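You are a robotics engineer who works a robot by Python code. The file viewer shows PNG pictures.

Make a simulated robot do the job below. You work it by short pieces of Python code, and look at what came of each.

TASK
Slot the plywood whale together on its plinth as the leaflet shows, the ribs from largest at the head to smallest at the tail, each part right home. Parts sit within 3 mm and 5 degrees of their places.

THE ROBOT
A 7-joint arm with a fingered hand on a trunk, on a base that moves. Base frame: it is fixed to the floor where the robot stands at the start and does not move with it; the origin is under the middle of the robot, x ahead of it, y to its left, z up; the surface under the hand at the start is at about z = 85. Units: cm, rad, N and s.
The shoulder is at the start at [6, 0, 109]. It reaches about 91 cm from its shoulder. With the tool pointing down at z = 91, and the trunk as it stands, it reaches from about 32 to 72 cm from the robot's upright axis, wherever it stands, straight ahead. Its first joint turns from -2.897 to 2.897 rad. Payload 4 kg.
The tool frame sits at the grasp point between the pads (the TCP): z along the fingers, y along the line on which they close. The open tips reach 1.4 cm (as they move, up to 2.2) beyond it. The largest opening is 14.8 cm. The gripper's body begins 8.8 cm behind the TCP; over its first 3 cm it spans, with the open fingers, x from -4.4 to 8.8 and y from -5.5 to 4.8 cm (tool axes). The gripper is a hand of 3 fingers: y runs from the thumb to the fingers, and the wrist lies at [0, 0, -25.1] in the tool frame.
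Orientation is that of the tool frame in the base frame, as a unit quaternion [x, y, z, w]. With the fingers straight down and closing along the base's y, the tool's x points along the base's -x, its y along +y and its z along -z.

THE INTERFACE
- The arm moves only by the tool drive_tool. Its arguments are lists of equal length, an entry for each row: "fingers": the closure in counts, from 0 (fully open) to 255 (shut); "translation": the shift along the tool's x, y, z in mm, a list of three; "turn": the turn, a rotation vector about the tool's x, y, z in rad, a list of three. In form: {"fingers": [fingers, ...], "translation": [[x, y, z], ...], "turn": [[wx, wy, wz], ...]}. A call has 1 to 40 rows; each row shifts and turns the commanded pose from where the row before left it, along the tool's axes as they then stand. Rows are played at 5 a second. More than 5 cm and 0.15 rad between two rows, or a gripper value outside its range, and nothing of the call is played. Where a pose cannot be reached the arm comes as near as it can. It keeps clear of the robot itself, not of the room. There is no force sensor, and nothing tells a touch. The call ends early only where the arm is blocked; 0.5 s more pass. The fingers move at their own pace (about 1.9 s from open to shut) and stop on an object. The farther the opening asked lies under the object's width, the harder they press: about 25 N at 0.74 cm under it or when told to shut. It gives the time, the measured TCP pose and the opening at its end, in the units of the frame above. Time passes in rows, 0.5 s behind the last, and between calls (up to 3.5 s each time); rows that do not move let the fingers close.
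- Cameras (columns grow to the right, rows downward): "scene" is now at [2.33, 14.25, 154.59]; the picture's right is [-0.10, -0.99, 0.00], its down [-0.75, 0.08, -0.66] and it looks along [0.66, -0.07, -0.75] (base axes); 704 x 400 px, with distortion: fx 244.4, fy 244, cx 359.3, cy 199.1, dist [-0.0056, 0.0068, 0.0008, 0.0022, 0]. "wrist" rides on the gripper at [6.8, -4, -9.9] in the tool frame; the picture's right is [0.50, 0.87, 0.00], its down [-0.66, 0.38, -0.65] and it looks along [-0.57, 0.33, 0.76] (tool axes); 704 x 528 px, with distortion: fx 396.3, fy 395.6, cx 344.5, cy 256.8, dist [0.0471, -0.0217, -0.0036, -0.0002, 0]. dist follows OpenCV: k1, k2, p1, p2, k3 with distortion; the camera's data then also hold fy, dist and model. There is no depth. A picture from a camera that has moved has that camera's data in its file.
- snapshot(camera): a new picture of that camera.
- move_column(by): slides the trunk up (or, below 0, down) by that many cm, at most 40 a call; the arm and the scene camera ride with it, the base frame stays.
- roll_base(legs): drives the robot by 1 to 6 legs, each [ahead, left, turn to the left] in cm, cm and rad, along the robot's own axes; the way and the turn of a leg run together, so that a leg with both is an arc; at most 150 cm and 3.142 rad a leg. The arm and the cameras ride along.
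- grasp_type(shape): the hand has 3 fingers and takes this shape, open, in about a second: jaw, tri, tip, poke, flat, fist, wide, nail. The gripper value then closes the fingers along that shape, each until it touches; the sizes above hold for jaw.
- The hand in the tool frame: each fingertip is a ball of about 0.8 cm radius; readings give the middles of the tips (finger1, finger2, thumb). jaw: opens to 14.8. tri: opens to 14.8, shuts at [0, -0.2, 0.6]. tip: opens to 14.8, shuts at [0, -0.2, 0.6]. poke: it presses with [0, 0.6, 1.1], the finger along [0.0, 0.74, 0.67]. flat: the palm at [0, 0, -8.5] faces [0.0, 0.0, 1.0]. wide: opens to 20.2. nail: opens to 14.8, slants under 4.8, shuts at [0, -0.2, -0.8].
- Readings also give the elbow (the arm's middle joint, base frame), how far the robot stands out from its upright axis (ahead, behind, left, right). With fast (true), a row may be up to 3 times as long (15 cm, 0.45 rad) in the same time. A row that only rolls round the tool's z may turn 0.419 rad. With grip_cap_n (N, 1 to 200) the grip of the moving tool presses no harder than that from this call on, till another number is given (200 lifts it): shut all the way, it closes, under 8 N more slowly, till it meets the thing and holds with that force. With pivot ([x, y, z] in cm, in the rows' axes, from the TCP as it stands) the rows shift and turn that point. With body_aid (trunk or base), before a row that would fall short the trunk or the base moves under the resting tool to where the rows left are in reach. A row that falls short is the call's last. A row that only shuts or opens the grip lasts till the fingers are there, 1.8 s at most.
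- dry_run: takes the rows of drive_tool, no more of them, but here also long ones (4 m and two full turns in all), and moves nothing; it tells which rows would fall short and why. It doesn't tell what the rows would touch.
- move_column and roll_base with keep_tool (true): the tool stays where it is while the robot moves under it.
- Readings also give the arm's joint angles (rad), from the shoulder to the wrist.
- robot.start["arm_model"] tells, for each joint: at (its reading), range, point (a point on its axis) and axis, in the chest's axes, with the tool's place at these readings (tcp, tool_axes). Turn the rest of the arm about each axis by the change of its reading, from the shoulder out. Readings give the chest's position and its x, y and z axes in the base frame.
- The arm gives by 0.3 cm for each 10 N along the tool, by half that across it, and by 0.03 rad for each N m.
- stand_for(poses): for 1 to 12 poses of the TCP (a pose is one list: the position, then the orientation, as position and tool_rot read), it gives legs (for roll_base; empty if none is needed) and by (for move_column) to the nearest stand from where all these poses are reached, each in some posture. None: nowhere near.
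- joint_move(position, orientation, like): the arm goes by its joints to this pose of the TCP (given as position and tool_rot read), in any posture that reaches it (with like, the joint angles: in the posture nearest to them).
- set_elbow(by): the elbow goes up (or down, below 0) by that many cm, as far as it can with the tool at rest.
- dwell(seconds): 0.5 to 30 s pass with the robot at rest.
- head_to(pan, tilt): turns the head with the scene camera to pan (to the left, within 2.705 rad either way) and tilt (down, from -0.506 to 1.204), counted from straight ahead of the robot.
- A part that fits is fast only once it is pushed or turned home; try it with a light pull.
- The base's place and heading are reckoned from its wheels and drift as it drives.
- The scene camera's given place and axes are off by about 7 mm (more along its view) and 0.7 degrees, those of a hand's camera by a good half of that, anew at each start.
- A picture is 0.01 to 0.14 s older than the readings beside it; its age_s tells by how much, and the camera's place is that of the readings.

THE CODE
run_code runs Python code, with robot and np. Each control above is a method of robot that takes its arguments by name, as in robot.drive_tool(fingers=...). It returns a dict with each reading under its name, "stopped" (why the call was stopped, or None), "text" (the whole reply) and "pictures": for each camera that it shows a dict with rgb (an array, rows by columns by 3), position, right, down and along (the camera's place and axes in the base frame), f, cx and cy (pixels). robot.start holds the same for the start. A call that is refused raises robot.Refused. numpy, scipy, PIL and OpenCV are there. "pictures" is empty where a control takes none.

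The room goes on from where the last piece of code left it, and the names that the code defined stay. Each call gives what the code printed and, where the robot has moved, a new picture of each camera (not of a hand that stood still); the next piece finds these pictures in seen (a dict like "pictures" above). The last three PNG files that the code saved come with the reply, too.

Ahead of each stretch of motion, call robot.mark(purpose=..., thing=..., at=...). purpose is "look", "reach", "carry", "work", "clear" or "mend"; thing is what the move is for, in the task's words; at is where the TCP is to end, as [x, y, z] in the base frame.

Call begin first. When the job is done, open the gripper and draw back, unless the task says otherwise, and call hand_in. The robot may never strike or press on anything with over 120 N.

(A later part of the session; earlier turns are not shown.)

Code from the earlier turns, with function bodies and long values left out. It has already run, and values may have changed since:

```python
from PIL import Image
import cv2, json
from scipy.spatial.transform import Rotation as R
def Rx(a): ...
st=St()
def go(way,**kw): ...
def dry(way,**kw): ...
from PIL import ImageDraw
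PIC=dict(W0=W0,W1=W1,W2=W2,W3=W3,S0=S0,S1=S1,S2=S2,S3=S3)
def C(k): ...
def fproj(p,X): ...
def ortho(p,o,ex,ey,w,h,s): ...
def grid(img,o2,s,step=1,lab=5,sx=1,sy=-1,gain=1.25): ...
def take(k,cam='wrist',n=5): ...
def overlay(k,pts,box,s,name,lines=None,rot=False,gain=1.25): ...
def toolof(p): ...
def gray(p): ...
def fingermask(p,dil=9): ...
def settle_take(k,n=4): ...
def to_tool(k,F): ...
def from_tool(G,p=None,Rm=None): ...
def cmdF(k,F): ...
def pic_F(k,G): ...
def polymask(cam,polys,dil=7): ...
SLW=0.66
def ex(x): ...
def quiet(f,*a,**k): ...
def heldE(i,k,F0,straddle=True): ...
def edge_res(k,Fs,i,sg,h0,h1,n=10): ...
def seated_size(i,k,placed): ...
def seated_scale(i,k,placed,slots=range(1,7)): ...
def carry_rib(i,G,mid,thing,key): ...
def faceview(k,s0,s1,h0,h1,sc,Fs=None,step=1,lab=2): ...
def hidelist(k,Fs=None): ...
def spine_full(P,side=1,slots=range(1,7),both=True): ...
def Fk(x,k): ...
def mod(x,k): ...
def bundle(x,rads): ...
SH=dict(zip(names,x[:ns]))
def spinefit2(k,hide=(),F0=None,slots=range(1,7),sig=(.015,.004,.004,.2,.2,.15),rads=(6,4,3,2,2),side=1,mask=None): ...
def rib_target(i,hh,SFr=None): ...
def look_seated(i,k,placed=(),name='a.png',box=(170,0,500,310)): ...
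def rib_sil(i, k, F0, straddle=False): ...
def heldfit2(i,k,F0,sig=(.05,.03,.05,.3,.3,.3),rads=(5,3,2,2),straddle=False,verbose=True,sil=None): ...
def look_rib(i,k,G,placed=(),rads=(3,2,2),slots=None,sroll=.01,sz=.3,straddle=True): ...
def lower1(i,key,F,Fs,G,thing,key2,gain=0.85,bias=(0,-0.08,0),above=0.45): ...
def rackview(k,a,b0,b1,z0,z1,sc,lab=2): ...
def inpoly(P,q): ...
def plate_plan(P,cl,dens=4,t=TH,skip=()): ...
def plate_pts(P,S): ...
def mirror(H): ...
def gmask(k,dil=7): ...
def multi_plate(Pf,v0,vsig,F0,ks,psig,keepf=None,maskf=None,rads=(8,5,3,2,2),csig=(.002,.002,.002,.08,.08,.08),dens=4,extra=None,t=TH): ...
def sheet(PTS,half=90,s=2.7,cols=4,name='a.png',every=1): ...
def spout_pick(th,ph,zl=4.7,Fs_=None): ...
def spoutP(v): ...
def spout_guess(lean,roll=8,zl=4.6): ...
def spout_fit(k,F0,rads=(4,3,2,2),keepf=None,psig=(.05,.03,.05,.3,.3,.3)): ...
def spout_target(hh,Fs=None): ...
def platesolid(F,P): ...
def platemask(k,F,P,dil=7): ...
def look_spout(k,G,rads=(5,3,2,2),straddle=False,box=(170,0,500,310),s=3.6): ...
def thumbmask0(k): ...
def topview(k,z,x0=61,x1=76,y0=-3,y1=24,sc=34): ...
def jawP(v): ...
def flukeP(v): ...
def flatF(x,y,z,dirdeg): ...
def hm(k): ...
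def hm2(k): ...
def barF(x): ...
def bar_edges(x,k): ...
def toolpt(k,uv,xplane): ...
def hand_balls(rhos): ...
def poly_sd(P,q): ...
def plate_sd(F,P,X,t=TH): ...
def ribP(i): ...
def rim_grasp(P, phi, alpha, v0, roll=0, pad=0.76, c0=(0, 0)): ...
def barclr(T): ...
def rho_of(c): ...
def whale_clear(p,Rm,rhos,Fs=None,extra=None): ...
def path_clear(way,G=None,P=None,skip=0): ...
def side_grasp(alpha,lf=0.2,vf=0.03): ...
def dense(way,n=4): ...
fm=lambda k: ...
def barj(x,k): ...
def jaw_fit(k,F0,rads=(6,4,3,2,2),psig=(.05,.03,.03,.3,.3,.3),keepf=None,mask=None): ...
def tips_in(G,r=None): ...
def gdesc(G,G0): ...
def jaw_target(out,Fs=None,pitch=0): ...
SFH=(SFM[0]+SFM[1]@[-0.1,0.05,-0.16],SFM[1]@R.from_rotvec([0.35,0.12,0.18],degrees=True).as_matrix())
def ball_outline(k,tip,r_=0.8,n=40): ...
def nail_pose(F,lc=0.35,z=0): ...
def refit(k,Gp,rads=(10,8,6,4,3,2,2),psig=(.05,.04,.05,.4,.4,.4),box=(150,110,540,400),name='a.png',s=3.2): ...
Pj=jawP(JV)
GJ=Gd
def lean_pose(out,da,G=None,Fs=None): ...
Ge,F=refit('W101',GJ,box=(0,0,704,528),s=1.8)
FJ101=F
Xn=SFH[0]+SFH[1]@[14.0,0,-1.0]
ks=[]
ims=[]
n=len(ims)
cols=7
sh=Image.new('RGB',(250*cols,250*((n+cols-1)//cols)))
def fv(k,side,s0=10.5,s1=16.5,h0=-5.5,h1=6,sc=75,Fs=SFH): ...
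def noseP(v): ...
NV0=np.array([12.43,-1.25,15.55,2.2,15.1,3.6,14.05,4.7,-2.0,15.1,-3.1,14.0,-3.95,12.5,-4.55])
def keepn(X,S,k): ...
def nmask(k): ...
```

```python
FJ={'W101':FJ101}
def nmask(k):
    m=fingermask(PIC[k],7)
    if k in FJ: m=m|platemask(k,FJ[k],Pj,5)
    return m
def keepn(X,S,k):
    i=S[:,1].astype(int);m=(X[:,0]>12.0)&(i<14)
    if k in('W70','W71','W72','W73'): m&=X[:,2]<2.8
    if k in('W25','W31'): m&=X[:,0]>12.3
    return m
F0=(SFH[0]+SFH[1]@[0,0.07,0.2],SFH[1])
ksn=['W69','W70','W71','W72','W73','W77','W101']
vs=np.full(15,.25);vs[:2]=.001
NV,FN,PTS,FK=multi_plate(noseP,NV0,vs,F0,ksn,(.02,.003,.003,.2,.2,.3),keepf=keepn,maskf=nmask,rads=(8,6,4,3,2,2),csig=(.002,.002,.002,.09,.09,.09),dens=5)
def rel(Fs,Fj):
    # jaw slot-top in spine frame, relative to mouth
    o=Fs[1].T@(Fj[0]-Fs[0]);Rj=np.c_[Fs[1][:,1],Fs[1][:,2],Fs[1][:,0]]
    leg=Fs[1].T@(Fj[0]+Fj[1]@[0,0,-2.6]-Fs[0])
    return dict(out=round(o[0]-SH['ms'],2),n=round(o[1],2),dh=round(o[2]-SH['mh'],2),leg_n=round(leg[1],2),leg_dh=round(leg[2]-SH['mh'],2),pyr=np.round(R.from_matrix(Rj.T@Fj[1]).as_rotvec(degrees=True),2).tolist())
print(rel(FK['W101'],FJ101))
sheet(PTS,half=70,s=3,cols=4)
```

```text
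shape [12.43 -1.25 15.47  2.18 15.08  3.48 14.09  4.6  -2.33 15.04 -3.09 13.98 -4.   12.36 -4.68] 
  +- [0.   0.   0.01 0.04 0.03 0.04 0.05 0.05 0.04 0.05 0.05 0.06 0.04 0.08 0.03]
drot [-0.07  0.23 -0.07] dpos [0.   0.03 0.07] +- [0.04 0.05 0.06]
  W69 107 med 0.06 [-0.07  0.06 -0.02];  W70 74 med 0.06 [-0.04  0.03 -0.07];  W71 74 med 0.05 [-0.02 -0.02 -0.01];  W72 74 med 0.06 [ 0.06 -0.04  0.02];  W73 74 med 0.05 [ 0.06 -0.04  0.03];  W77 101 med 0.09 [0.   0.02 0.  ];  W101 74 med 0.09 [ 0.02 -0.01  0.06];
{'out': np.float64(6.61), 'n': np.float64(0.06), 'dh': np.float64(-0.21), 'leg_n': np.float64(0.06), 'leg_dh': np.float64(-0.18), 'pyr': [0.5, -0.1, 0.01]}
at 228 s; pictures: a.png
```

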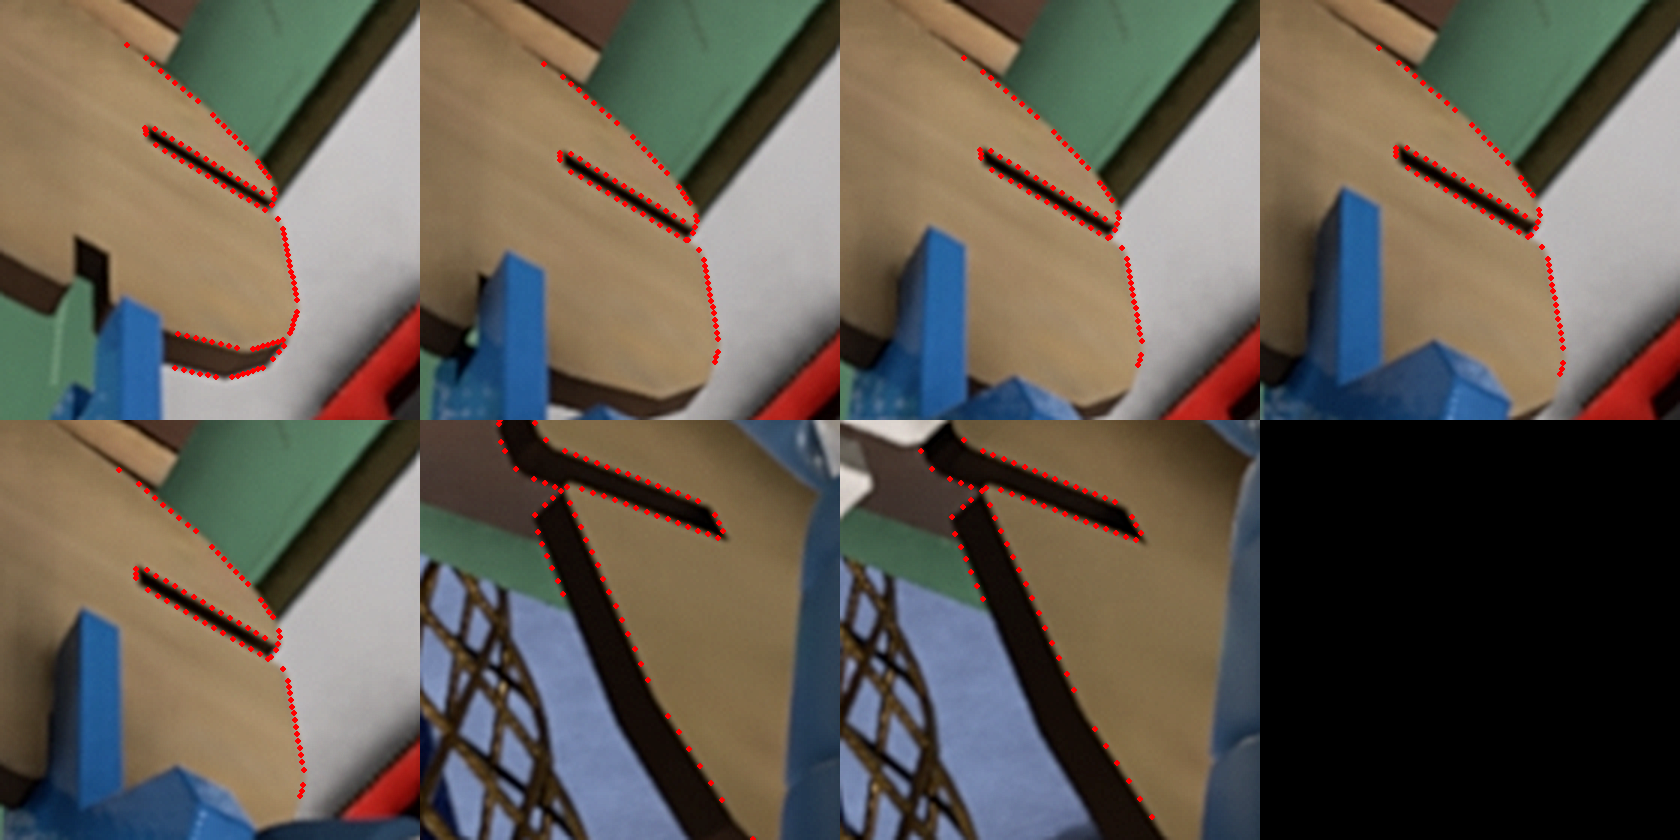

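```python
FN101=FK['W101']
def scene_prof(k,F,y,axis,a0,a1,b0,b1,sc=20,ch=None):
    # sample plane (plate frame, face y); axis=0: profile across x averaged over z in b0..b1 ; axis=2: profile across z averaged over x
    c=C(k);a=np.arange(a0,a1,1/sc);b=np.linspace(b0,b1,15);A,B=np.meshgrid(a,b)
    X=np.c_[A.ravel(),np.full(A.size,y),B.ravel()] if axis==0 else np.c_[B.ravel(),np.full(A.size,y),A.ravel()]
    q=fproj(c,F[0]+X@F[1].T).astype(np.float32)
    im=cv2.remap(c['rgb'].astype(np.float32),q[:,0].reshape(A.shape),q[:,1].reshape(A.shape),cv2.INTER_CUBIC)
    return a,im.mean(0)
import matplotlib; matplotlib.use('Agg')
```

```text
Traceback (most recent call last):
  File "code199", line 10, in <module>
    import matplotlib; matplotlib.use('Agg')
    ^^^^^^^^^^^^^^^^^
ModuleNotFoundError: No module named 'matplotlib'
at 228 s; pictures: none, as the robot has not moved
```

```python
def plot(curves,name='a.png',W=900,H=260):
    im=Image.new('RGB',(W,H*len(curves)),'white');d=ImageDraw.Draw(im)
    for j,(a,v,marks) in enumerate(curves):
        fx=lambda t:(t-a[0])/(a[-1]-a[0])*(W-1)
        for t in np.arange(np.ceil(a[0]*2)/2,a[-1],.5): d.line([fx(t),j*H,fx(t),(j+1)*H],fill='#dddddd');d.text((fx(t)+2,j*H),'%g'%t,fill='black')
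        for t in marks: d.line([fx(t),j*H,fx(t),(j+1)*H],fill='orange')
        for ch,col in enumerate(('red','green','blue')): d.line([(fx(t),(j+1)*H-1-u) for t,u in zip(a,np.clip(v[:,ch],0,258))],fill=col)
    im.save(name)
mh=SH['mh']
c1=scene_prof('S101',FN101,.3,2,mh-3,mh+3,13.0,14.4)
c2=scene_prof('S101',FJ101,.3,0,-4.5,4.5,-0.9,-0.5)
c3=scene_prof('S101',FJ101,.3,0,-4.5,4.5,-1.8,-1.2)
c4=scene_prof('S101',FJ101,.3,0,-4.5,4.5,0.2,0.6)
plot([(*c1,[mh-.33,mh+.33]),(*c2,[-2.8,-.33,.33,2.8]),(*c3,[-2.8,-.33,.33,2.8]),(*c4,[-2.8,2.8])])
print(FJ101[1][:,0], FJ101[1].T@(C('S101')['position']-FJ101[0]))
```

```text
[-1.     0.027 -0.001] [ 33.376  66.024 -29.925]
at 228 s; pictures: a.png
```

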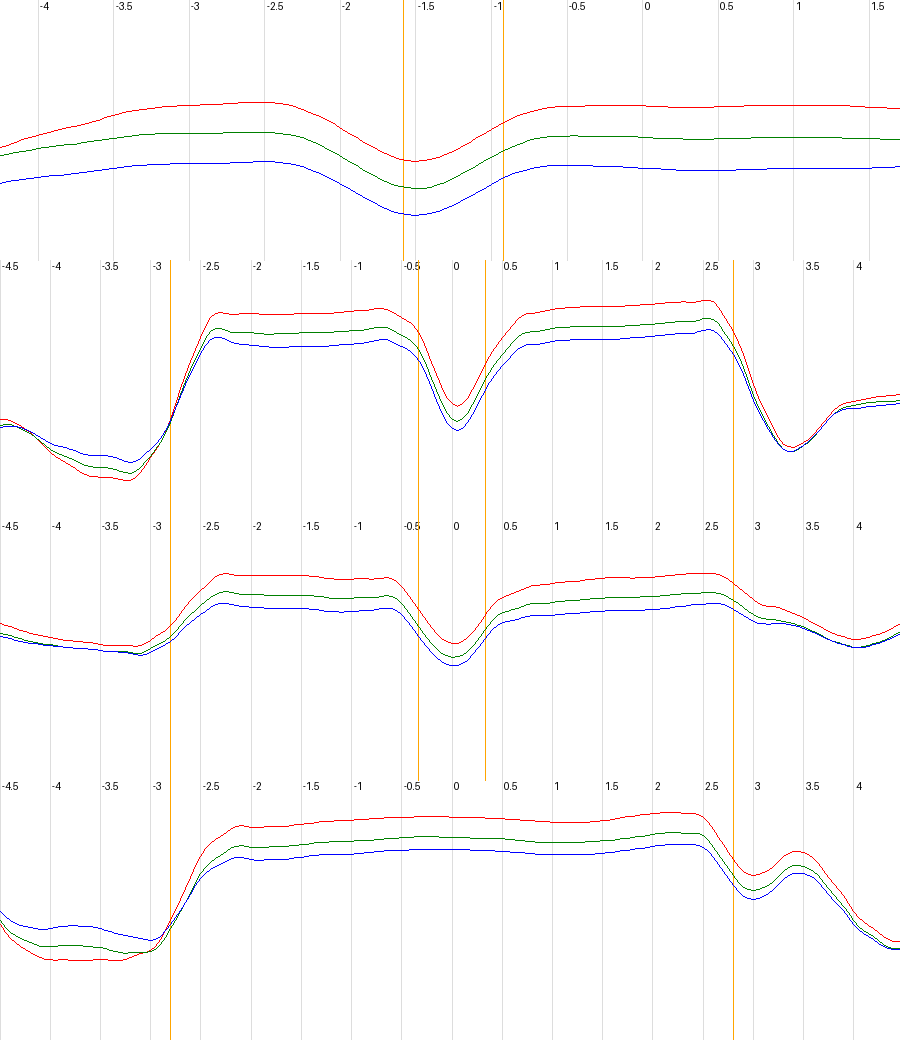

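```python
def jaw_delta(Fs,Fj,out,dn=0,dh=0):
    return Fs[0]+Fs[1]@[SH['ms']+out,dn,SH['mh']+dh]-Fj[0]
d=jaw_delta(FN101,FJ101,3.45);print(d)
sdir=FN101[1][:,0];lat=d-sdir*(d@sdir);al=sdir*(d@sdir)
p0=st.p.copy()
robot.mark(purpose='carry',thing='jaw',at=(p0+jaw_delta(FN101,FJ101,0)).round(1).tolist())
r=go([(p0+lat+al*.2,None,158,2),(p0+lat+al*.55,None,158,2),(p0+lat+al*.85,None,158,2),(p0+d,None,158,2)])
settle_take('W102');take('S102','scene',n=12)
Ge,FJ['W102']=refit('W102',Ge,name=None)
def nose_fit(k,F0,psig=(.012,.003,.003,.15,.1,.1),rads=(6,4,3,2,2)):
    v,F,PTS,FK=multi_plate(noseP,NV,np.full(15,.001),F0,[k],psig,keepf=keepn,maskf=nmask,rads=rads,csig=[1e-4]*6,dens=6);return F,PTS[k]
FN102,X=nose_fit('W102',FN101)
print(rel(FN102,FJ['W102']))
overlay('W102',X,(330,200,600,460),4.5,'a.png')
```

```text
[-0.024 -3.158  0.191]
t 229.2 stopped None pos [51.88, 30.7, 93.82] err [ 0.008 -0.069 -0.041] roterr deg [-0.12   0.065  0.308] open 5.9
  q [-1.616, 1.175, -1.203, 1.494, 1.033, 1.288, 1.881] elbow [22.29, 21.72, 127.05] base [14.51, -10.31, 0.002] chest [14.37, -10.15, 115.43] tips [[3.42, 1.68, 0.63], [-3.41, 1.67, 0.61], [-0.01, -3.57, 0.52]]
shape [2.6  2.8  0.42 2.5  1.82 1.89 2.93 1.05 3.52 3.77] 
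  +- [0. 0. 0. 0. 0. 0. 0. 0. 0. 0.]
drot [ 1.44  0.03 -0.26] dpos [-0.01  0.01  0.02] +- [0.01 0.01 0.01]
  W102 131 med 0.22 [0. 0. 0.];
W102 G [-0.07   1.855  0.144] d [ 0.007 -0.014 -0.015] [ 1.436  0.027 -0.263] [[-3.49, -0.49, 0.17], [3.34, -0.48, 0.13], [-0.02, -0.71, 5.39]] cmd [51.759 28.911 93.884] pic [51.813 28.846 93.93 ]
shape [12.43 -1.25 15.47  2.18 15.08  3.48 14.09  4.6  -2.33 15.04 -3.09 13.98 -4.   12.36 -4.68] 
  +- [0. 0. 0. 0. 0. 0. 0. 0. 0. 0. 0. 0. 0. 0. 0.]
drot [0.27 0.04 0.14] dpos [ 0.01 -0.06 -0.05] +- [0.04 0.05 0.05]
  W102 52 med 0.18 [ 0.  0. -0.];
{'out': np.float64(3.41), 'n': np.float64(-0.16), 'dh': np.float64(0.03), 'leg_n': np.float64(-0.15), 'leg_dh': np.float64(0.12), 'pyr': [1.93, -0.16, -0.36]}
at 229 s; pictures: scene, wrist, a.png
```

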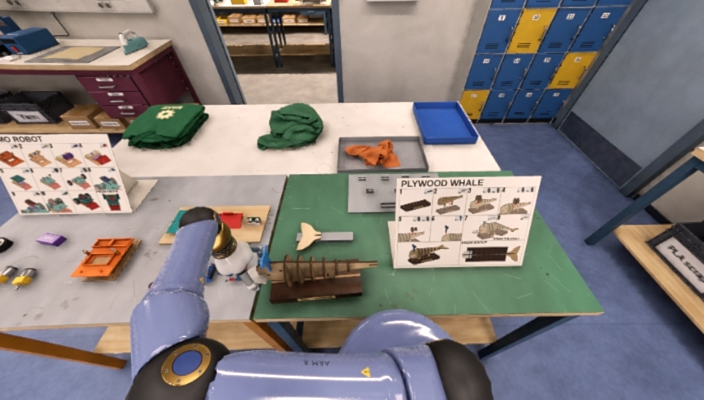

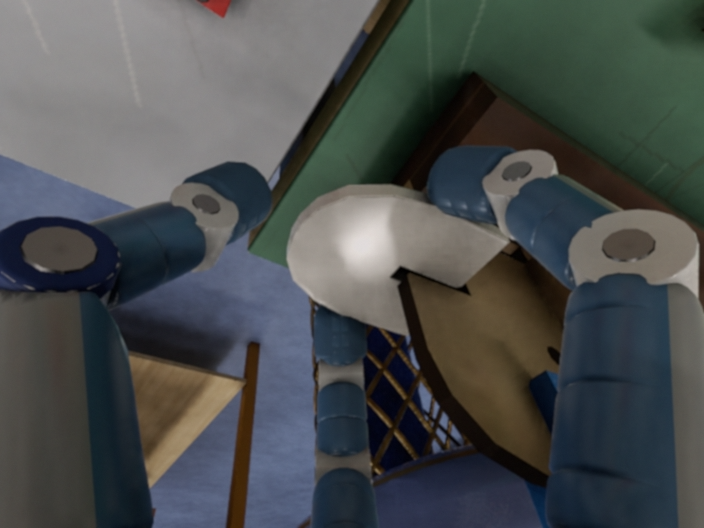

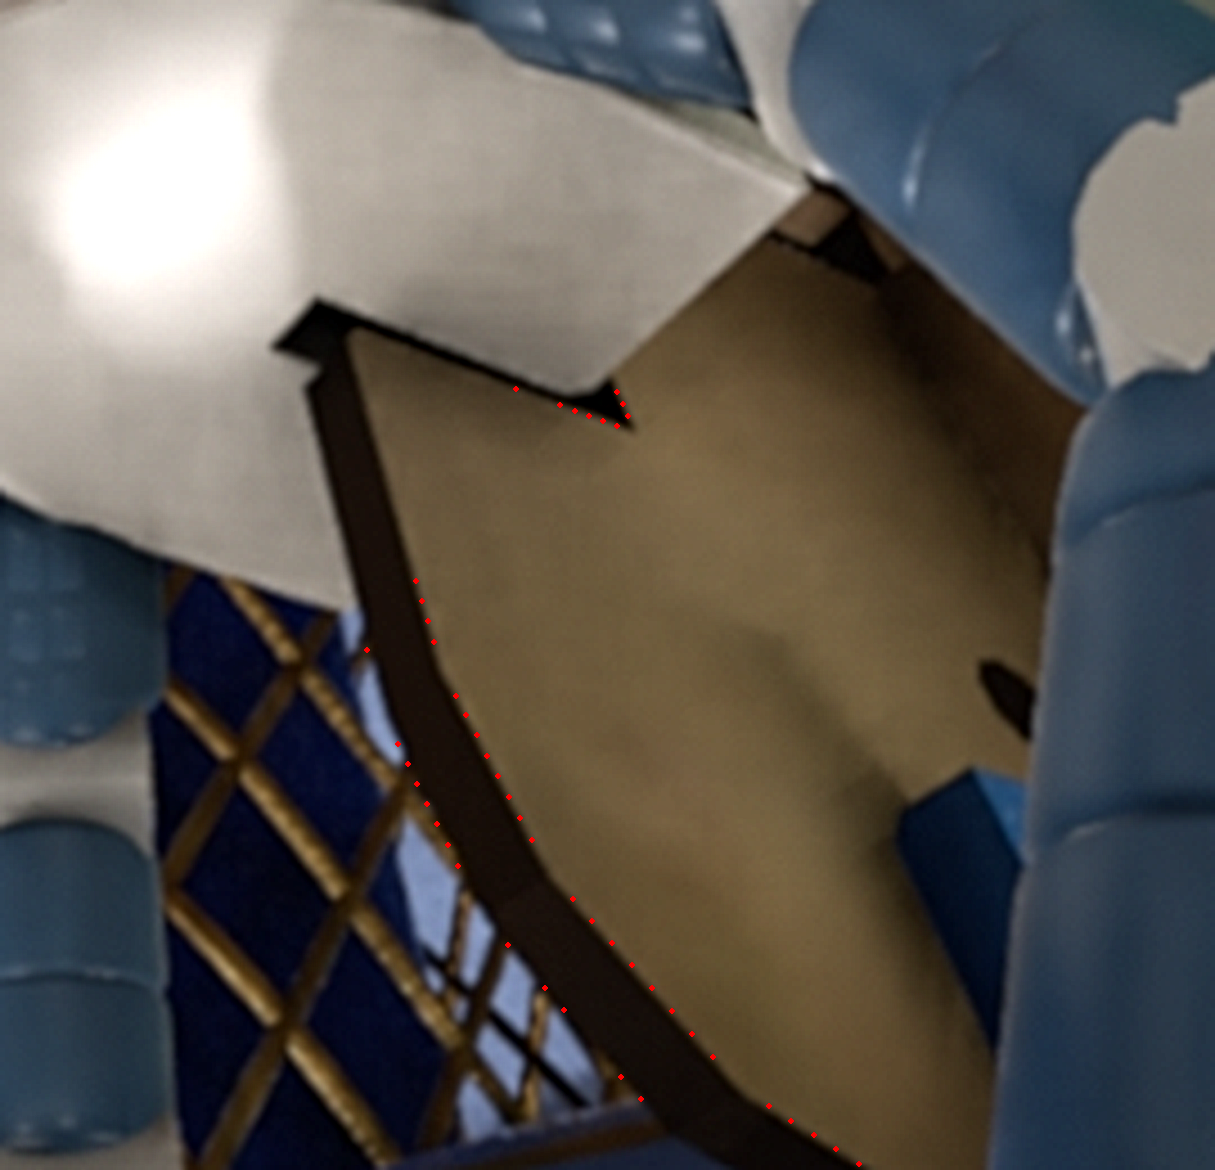

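```python
def upperP():
    P=noseP(NV);return np.vstack([[(9,mh+.33)],P[8:]])
def jn_fit(k,Gp,FNp,verbose=True,jps=(.03,.02,.02,.2,.2,.2)):
    F0=from_tool(Gp,*toolof(PIC[k]))
    m=fingermask(PIC[k],7)|platemask(k,FNp,upperP(),5)
    Fj,Xj=jaw_fit(k,F0,rads=(4,3,2,2),psig=jps,mask=lambda k:m)
    c=C(k);jm=platemask(k,Fj,Pj,3)
    def keep(X,S,kk):
        i=S[:,1].astype(int);ok=(X[:,0]>12.0)&(i<14)
        q=fproj(c,FNp[0]+X@FNp[1].T).round().astype(int);q[:,0]=q[:,0].clip(0,703);q[:,1]=q[:,1].clip(0,527)
        hid=jm[q[:,1],q[:,0]]&(X[:,2]<mh+0.45)
        return ok&~hid&(X[:,2]>mh-.2)
    v,Fn,PT,_=multi_plate(noseP,NV,np.full(15,.001),FNp,[k],(.012,.003,.003,.15,.1,.1),keepf=keep,maskf=lambda k:fingermask(PIC[k],7),rads=(5,3,2,2),csig=[1e-4]*6,dens=6)
    G=to_tool(k,Fj);print(k,'G',G[0],'vs GJ',G[0]-GJ[0],np.degrees(R.from_matrix(GJ[1].T@G[1]).as_rotvec()));print(rel(Fn,Fj))
    return G,Fj,Fn,np.vstack([Xj,PT[k]])
G102,Fj102,FN102,X=jn_fit('W102',GJ,FN102)
a=overlay('W102',X,(280,170,600,460),3.6,'a.png')
# difference of the jaw's outline between W101 and W102
g1=gray(PIC['W101']).astype(float);g2=gray(PIC['W102']).astype(float)
im=np.dstack([g1/g1[230:260,310:330].mean(),g2/g2[230:260,310:330].mean(),g2/g2[230:260,310:330].mean()])*170
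Image.fromarray(im.clip(0,255).astype(np.uint8)).crop((280,170,530,350)).resize((1250,900),Image.BICUBIC).save('b.png')
c1=scene_prof('S102',FN102,.3,2,mh-3,mh+3,12.55,12.8)
c2=scene_prof('S102',Fj102,.3,0,-4.5,4.5,-2.0,-1.2)
c4=scene_prof('S102',Fj102,.3,0,-4.5,4.5,0.2,0.6)
c=fproj(C('S102'),[FN102[0]+FN102[1]@[15.5,0,-1.25]])[0]
bx=(int(c[0])-30,int(c[1])-24,int(c[0])+24,int(c[1])+22)
overlay('S102',[],bx,16,'c.png')
```

```text
shape [2.6  2.8  0.42 2.5  1.82 1.89 2.93 1.05 3.52 3.77] 
  +- [0. 0. 0. 0. 0. 0. 0. 0. 0. 0.]
drot [ 2.19 -0.5   0.01] dpos [ 0.01 -0.01  0.01] +- [0.01 0.01 0.01]
  W102 117 med 0.24 [-0.  0. -0.];
shape [12.43 -1.25 15.47  2.18 15.08  3.48 14.09  4.6  -2.33 15.04 -3.09 13.98 -4.   12.36 -4.68] 
  +- [0. 0. 0. 0. 0. 0. 0. 0. 0. 0. 0. 0. 0. 0. 0.]
drot [-0.06  0.06  0.07] dpos [-0.02 -0.01  0.01] +- [0.02 0.04 0.04]
  W102 84 med 0.16 [ 0. -0.  0.];
W102 G [-0.075  1.858  0.146] vs GJ [-0.013 -0.007  0.01 ] [ 2.185 -0.497  0.01 ]
{'out': np.float64(3.43), 'n': np.float64(-0.17), 'dh': np.float64(0.04), 'leg_n': np.float64(-0.15), 'leg_dh': np.float64(0.13), 'pyr': [1.94, -0.3, -0.13]}
at 229 s; pictures: a.png, b.png, c.png
```

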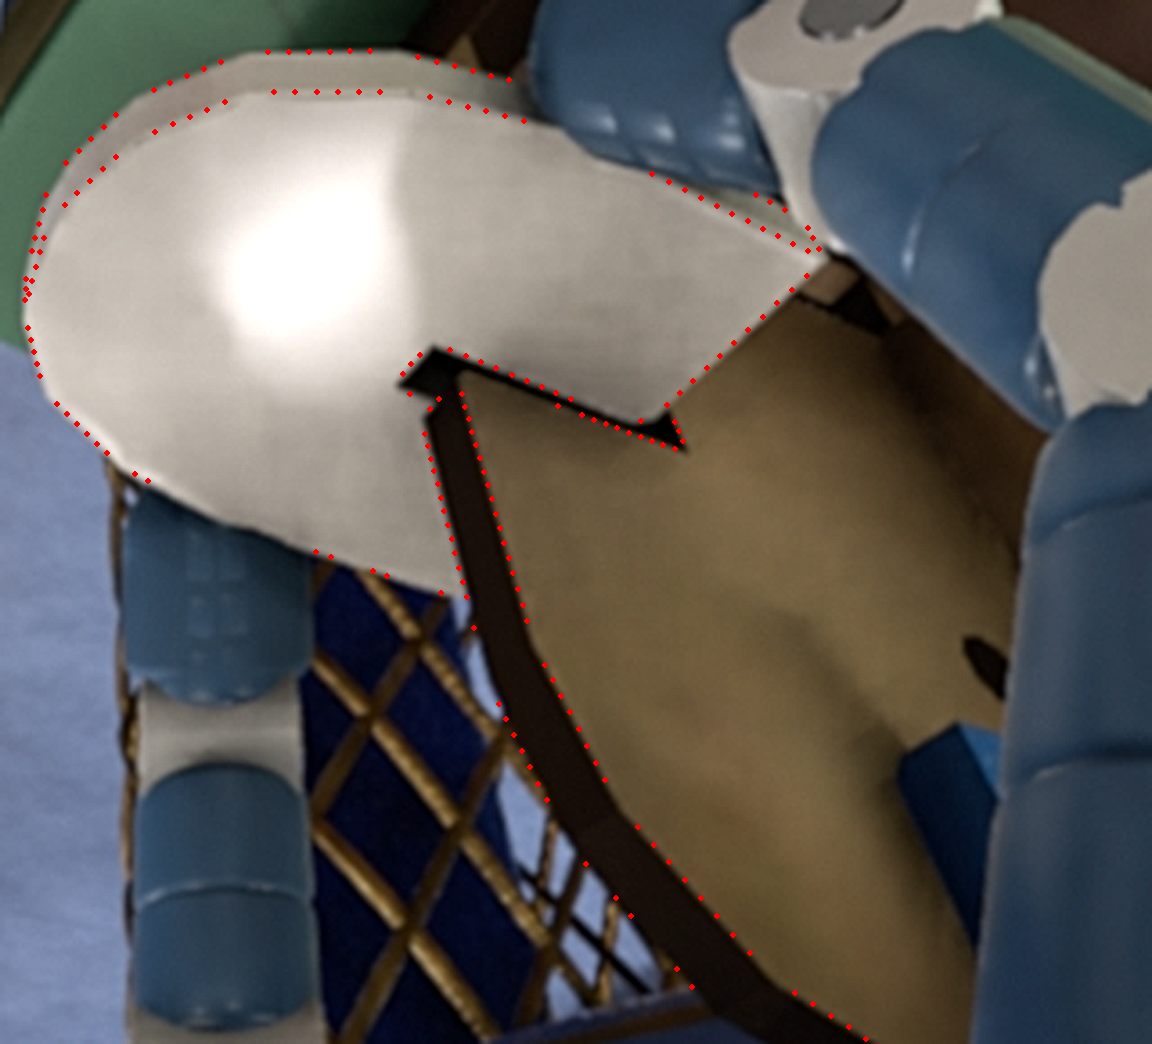

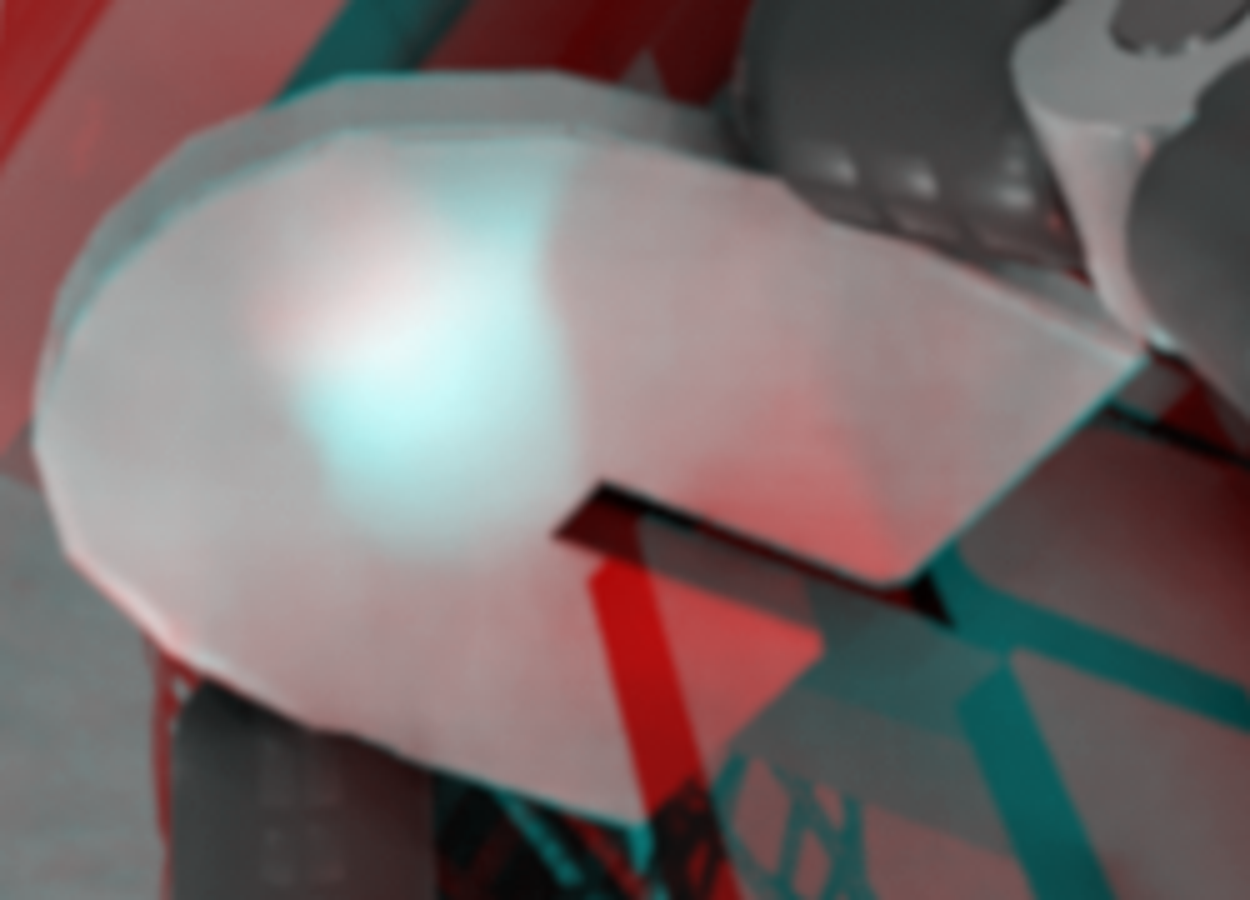

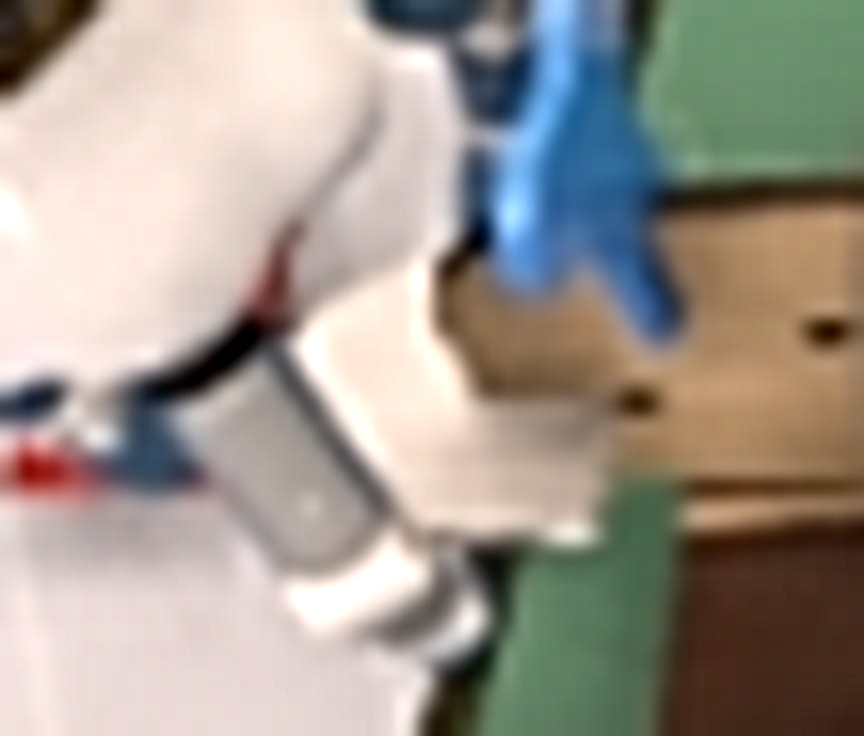

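```python
Fs=FN102;sdir,ndir,hdir=Fs[1].T
p0=st.p.copy();lat=ndir*0.10+hdir*0.02
robot.mark(purpose='work',thing='jaw',at=(p0+lat-sdir*3.43).round(1).tolist())
r=go([(p0+lat-sdir*.2,None,158,2),(p0+lat-sdir*.5,None,158,2),(p0+lat-sdir*.85,None,158,2),(p0+lat-sdir*1.25,None,158,2),(p0+lat-sdir*1.6,None,158,2),(p0+lat-sdir*1.8,None,158,2)])
settle_take('W103');take('S103','scene',n=8)
G103,Fj103,FN103,X=jn_fit('W103',G102,FN102)
print('nose moved',FN102[1].T@(FN103[0]+FN103[1]@[14,0,0]-FN102[0]-FN102[1]@[14,0,0]))
overlay('W103',X,(250,150,620,528),3,'a.png')
```

```text
t 230.8 stopped None pos [51.84, 28.97, 93.91] err [ 0.107 -0.001  0.034] roterr deg [-0.12   0.06   0.193] open 5.91
  q [-1.628, 1.154, -1.204, 1.562, 1.03, 1.26, 1.838] elbow [22.29, 21.61, 127.71] base [14.51, -10.31, 0.002] chest [14.36, -10.14, 115.43] tips [[3.41, 1.72, 0.49], [-3.48, 1.62, 0.63], [-0.01, -3.57, 0.52]]
shape [2.6  2.8  0.42 2.5  1.82 1.89 2.93 1.05 3.52 3.77] 
  +- [0. 0. 0. 0. 0. 0. 0. 0. 0. 0.]
drot [-0.67 -0.21 -0.07] dpos [0.03 0.02 0.02] +- [0.01 0.01 0.01]
  W103 104 med 0.30 [-0.  0.  0.];
shape [12.43 -1.25 15.47  2.18 15.08  3.48 14.09  4.6  -2.33 15.04 -3.09 13.98 -4.   12.36 -4.68] 
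  +- [0. 0. 0. 0. 0. 0. 0. 0. 0. 0. 0. 0. 0. 0. 0.]
drot [-0.4  -0.05  0.07] dpos [ 0.19 -0.06 -0.08] +- [0.02 0.05 0.05]
  W103 72 med 0.16 [ 0.  0. -0.];
W103 G [-0.1    1.835  0.127] vs GJ [-0.038 -0.03  -0.009] [ 1.511 -0.704 -0.063]
{'out': np.float64(1.68), 'n': np.float64(0.02), 'dh': np.float64(0.03), 'leg_n': np.float64(0.05), 'leg_dh': np.float64(0.09), 'pyr': [1.28, -0.71, 0.1]}
nose moved [ 0.191 -0.046 -0.065]
at 231 s; pictures: scene, wrist, a.png
```

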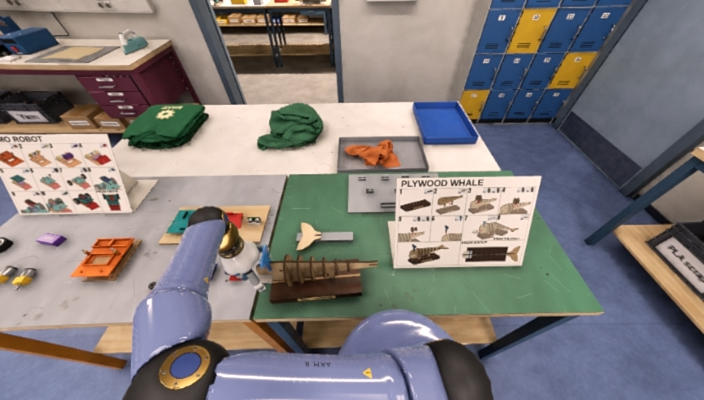

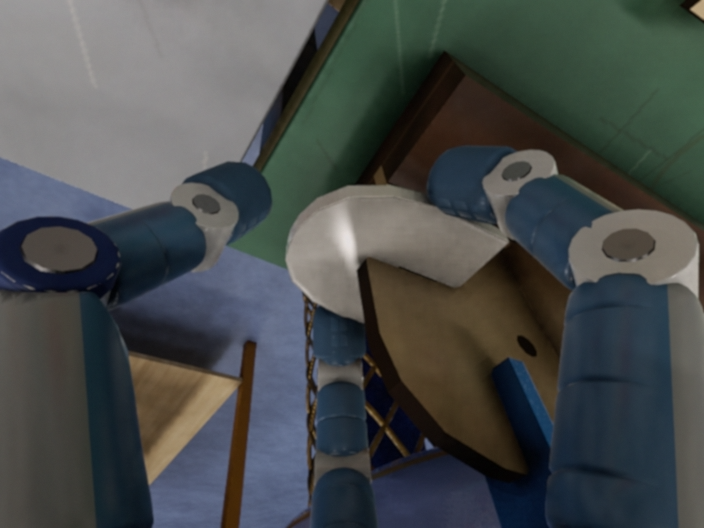

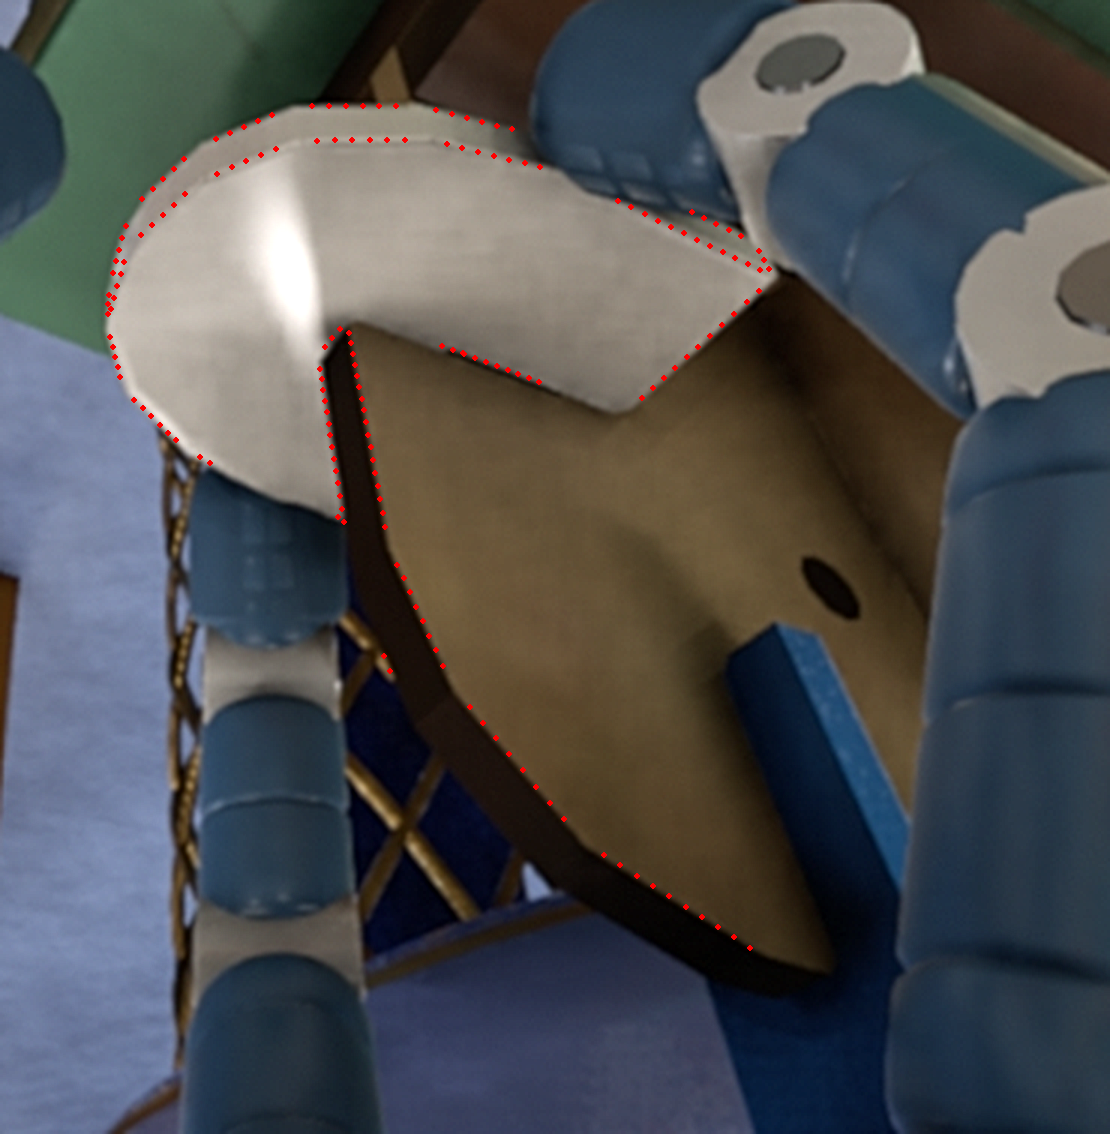

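```python
Fjc=cmdF('W103',Fj103);Fsc=cmdF('W103',FN103)
tipm=np.mean(np.array(tips_in(G103))[:2],0);print(tipm)
piv=Fjc[0]+Fjc[1]@[0,-0.15,0.12]
def leaned(da,push,p0,R0,piv,Fjc):
    Q=Fjc[1]@Rx(da)@Fjc[1].T
    return piv+Q@(p0-piv)-Fsc[1][:,0]*push,Q@R0
p0,R0=st.p.copy(),st.R.copy()
way=[(*leaned(da,pu,p0,R0,piv,Fjc),158,2) for da,pu in [(1,0.02),(3,0.05),(5.2,0.08),(7.4,0.11),(9.4,0.14),(11,0.17),(11.5,0.2)]]
for w in way: print(np.round(w[0],2),whale_clear(w[0],w[1],[3.85,3.85,3.6],Fsc)['spout'])
dry(way)
r=go(way,grip_cap_n=2.5)
settle_take('W104');take('S104','scene',n=8)
Gp=to_tool('W104',pic_F('W104',(R0.T@(st.R@[0,0,0])*0+st.R.T@(Fjc[0]-Fsc[1][:,0]*.2-st.p),st.R.T@Fjc[1])))
FNp=pic_F('W104',(st.R.T@(Fsc[0]-st.p),st.R.T@Fsc[1]))
Xs=np.vstack([platesolid(pic_F('W104',Gp),Pj),platesolid(FNp,noseP(NV))])
overlay('W104',Xs,(250,150,620,528),3,'a.png')
```

```text
[-0.065 -0.44   0.13 ]
[51.73 28.95 93.85] (0.54, 'palm')
[51.73 28.92 93.79] (0.84, 'palm')
[51.73 28.89 93.72] (1.18, 'palm')
[51.73 28.86 93.65] (1.52, 'palm')
[51.73 28.83 93.59] (1.82, 'palm')
[51.73 28.79 93.54] (2.06, 'palm')
[51.73 28.76 93.53] (2.12, 'palm')
7 rows: every row is in reach
fingertips at the last pose, as now bent (base frame): [[55.1, 26.9, 93.6], [48.3, 27.1, 93.4], [51.8, 32.0, 92.1]]
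t 232.4 stopped None pos [51.75, 28.78, 93.42] err [ 0.021  0.021 -0.11 ] roterr deg [-0.144  0.152  0.272] open 6.07
  q [-1.597, 1.265, -1.232, 1.367, 0.913, 1.429, 1.974] elbow [23.08, 22.58, 123.87] base [14.51, -10.31, 0.002] chest [14.48, -9.96, 115.26] tips [[3.55, 1.77, 0.62], [-3.45, 1.63, 0.57], [-0.01, -3.59, 0.47]]
at 232 s; pictures: scene, wrist, a.png
```

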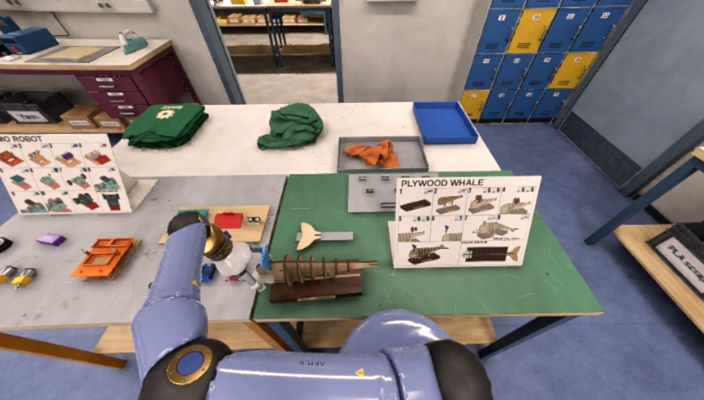

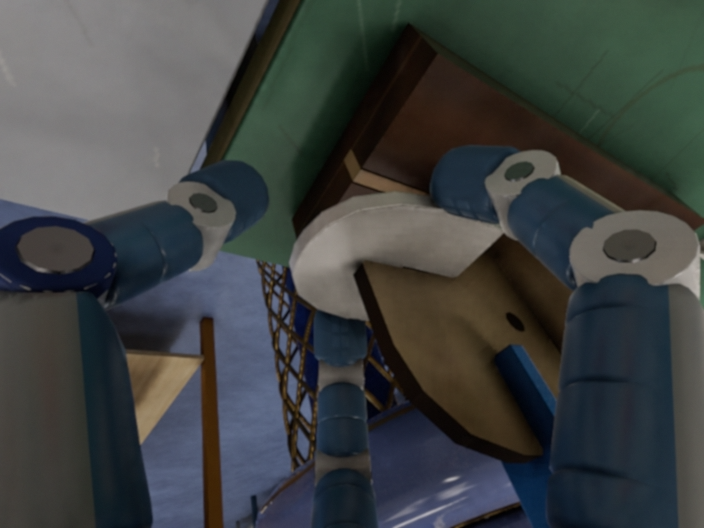

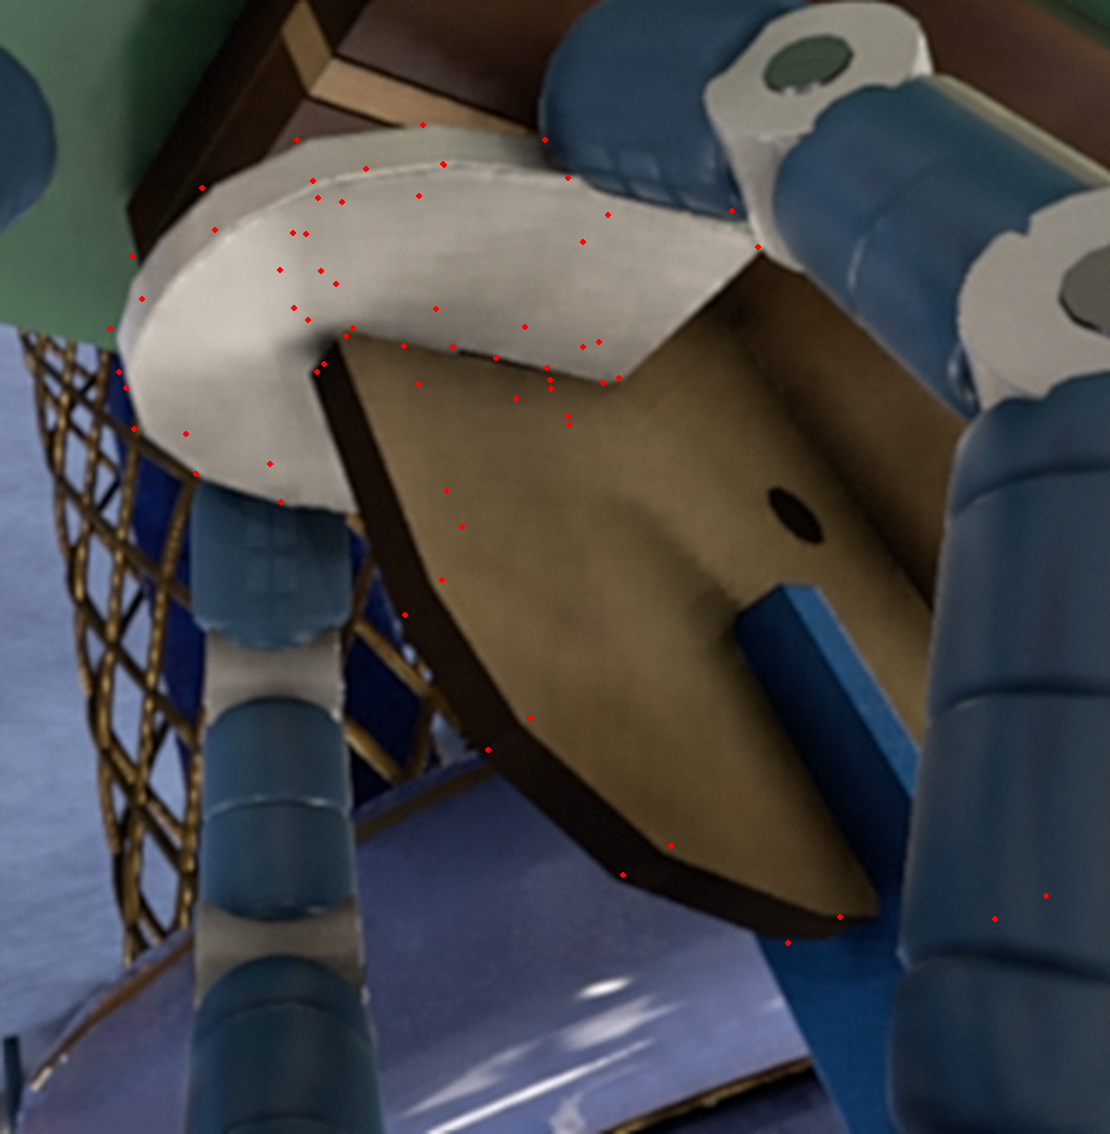

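```python
G104,Fj104,FN104,X=jn_fit('W104',(Gp[0]+Gp[1]@[0,0,-.1],Gp[1]),(FNp[0]+FNp[1]@[.05,0,0],FNp[1]),jps=(.04,.02,.02,.2,.2,.2))
G104,Fj104,FN104,X=jn_fit('W104',G104,FN104,jps=(.04,.02,.02,.2,.2,.2))
print(tips_in(G104),np.degrees(R.from_matrix(FN103[1].T@FN104[1]).as_rotvec()))
overlay('W104',X,(250,150,620,528),3,'a.png')
def sdiff(ka,kb,box=(240,235,390,310),s=8,name='b.png'):
    g1=gray(PIC[ka]).astype(float);g2=gray(PIC[kb]).astype(float)
    im=np.dstack([g1,g2,g2]);Image.fromarray(im.clip(0,255).astype(np.uint8)).crop(box).resize(((box[2]-box[0])*s,(box[3]-box[1])*s),Image.BICUBIC).save(name)
sdiff('S103','S104')
```

```text
shape [2.6  2.8  0.42 2.5  1.82 1.89 2.93 1.05 3.52 3.77] 
  +- [0. 0. 0. 0. 0. 0. 0. 0. 0. 0.]
drot [-0.24  0.64  0.45] dpos [-0.02  0.01  0.01] +- [0.01 0.01 0.01]
  W104 87 med 0.30 [0. 0. 0.];
shape [12.43 -1.25 15.47  2.18 15.08  3.48 14.09  4.6  -2.33 15.04 -3.09 13.98 -4.   12.36 -4.68] 
  +- [0. 0. 0. 0. 0. 0. 0. 0. 0. 0. 0. 0. 0. 0. 0.]
drot [ 0.02 -0.08  0.03] dpos [ 0.09 -0.01 -0.  ] +- [0.02 0.05 0.04]
  W104 65 med 0.17 [ 0.  0. -0.];
W104 G [-0.077  1.948  0.173] vs GJ [-0.015  0.083  0.037] [-10.234  -0.015   0.26 ]
{'out': np.float64(1.26), 'n': np.float64(-0.0), 'dh': np.float64(0.02), 'leg_n': np.float64(0.0), 'leg_dh': np.float64(0.07), 'pyr': [1.12, -0.11, 0.54]}
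shape [2.6  2.8  0.42 2.5  1.82 1.89 2.93 1.05 3.52 3.77] 
  +- [0. 0. 0. 0. 0. 0. 0. 0. 0. 0.]
drot [-0.03  0.11 -0.01] dpos [-0.01  0.    0.  ] +- [0.01 0.01 0.01]
  W104 85 med 0.29 [0. 0. 0.];
shape [12.43 -1.25 15.47  2.18 15.08  3.48 14.09  4.6  -2.33 15.04 -3.09 13.98 -4.   12.36 -4.68] 
  +- [0. 0. 0. 0. 0. 0. 0. 0. 0. 0. 0. 0. 0. 0. 0.]
drot [-0.03 -0.07  0.03] dpos [ 0.   -0.01 -0.01] +- [0.02 0.05 0.04]
  W104 65 med 0.16 [ 0.  0. -0.];
W104 G [-0.069  1.946  0.168] vs GJ [-0.006  0.082  0.032] [-10.263   0.092   0.237]
{'out': np.float64(1.26), 'n': np.float64(-0.01), 'dh': np.float64(0.03), 'leg_n': np.float64(-0.0), 'leg_dh': np.float64(0.08), 'pyr': [1.15, -0.03, 0.56]}
[[-3.62, -0.46, 0.05], [3.38, -0.5, 0.19], [-0.07, -1.81, 5.24]] [ 0.235 -0.016  0.231]
at 232 s; pictures: a.png, b.png
```

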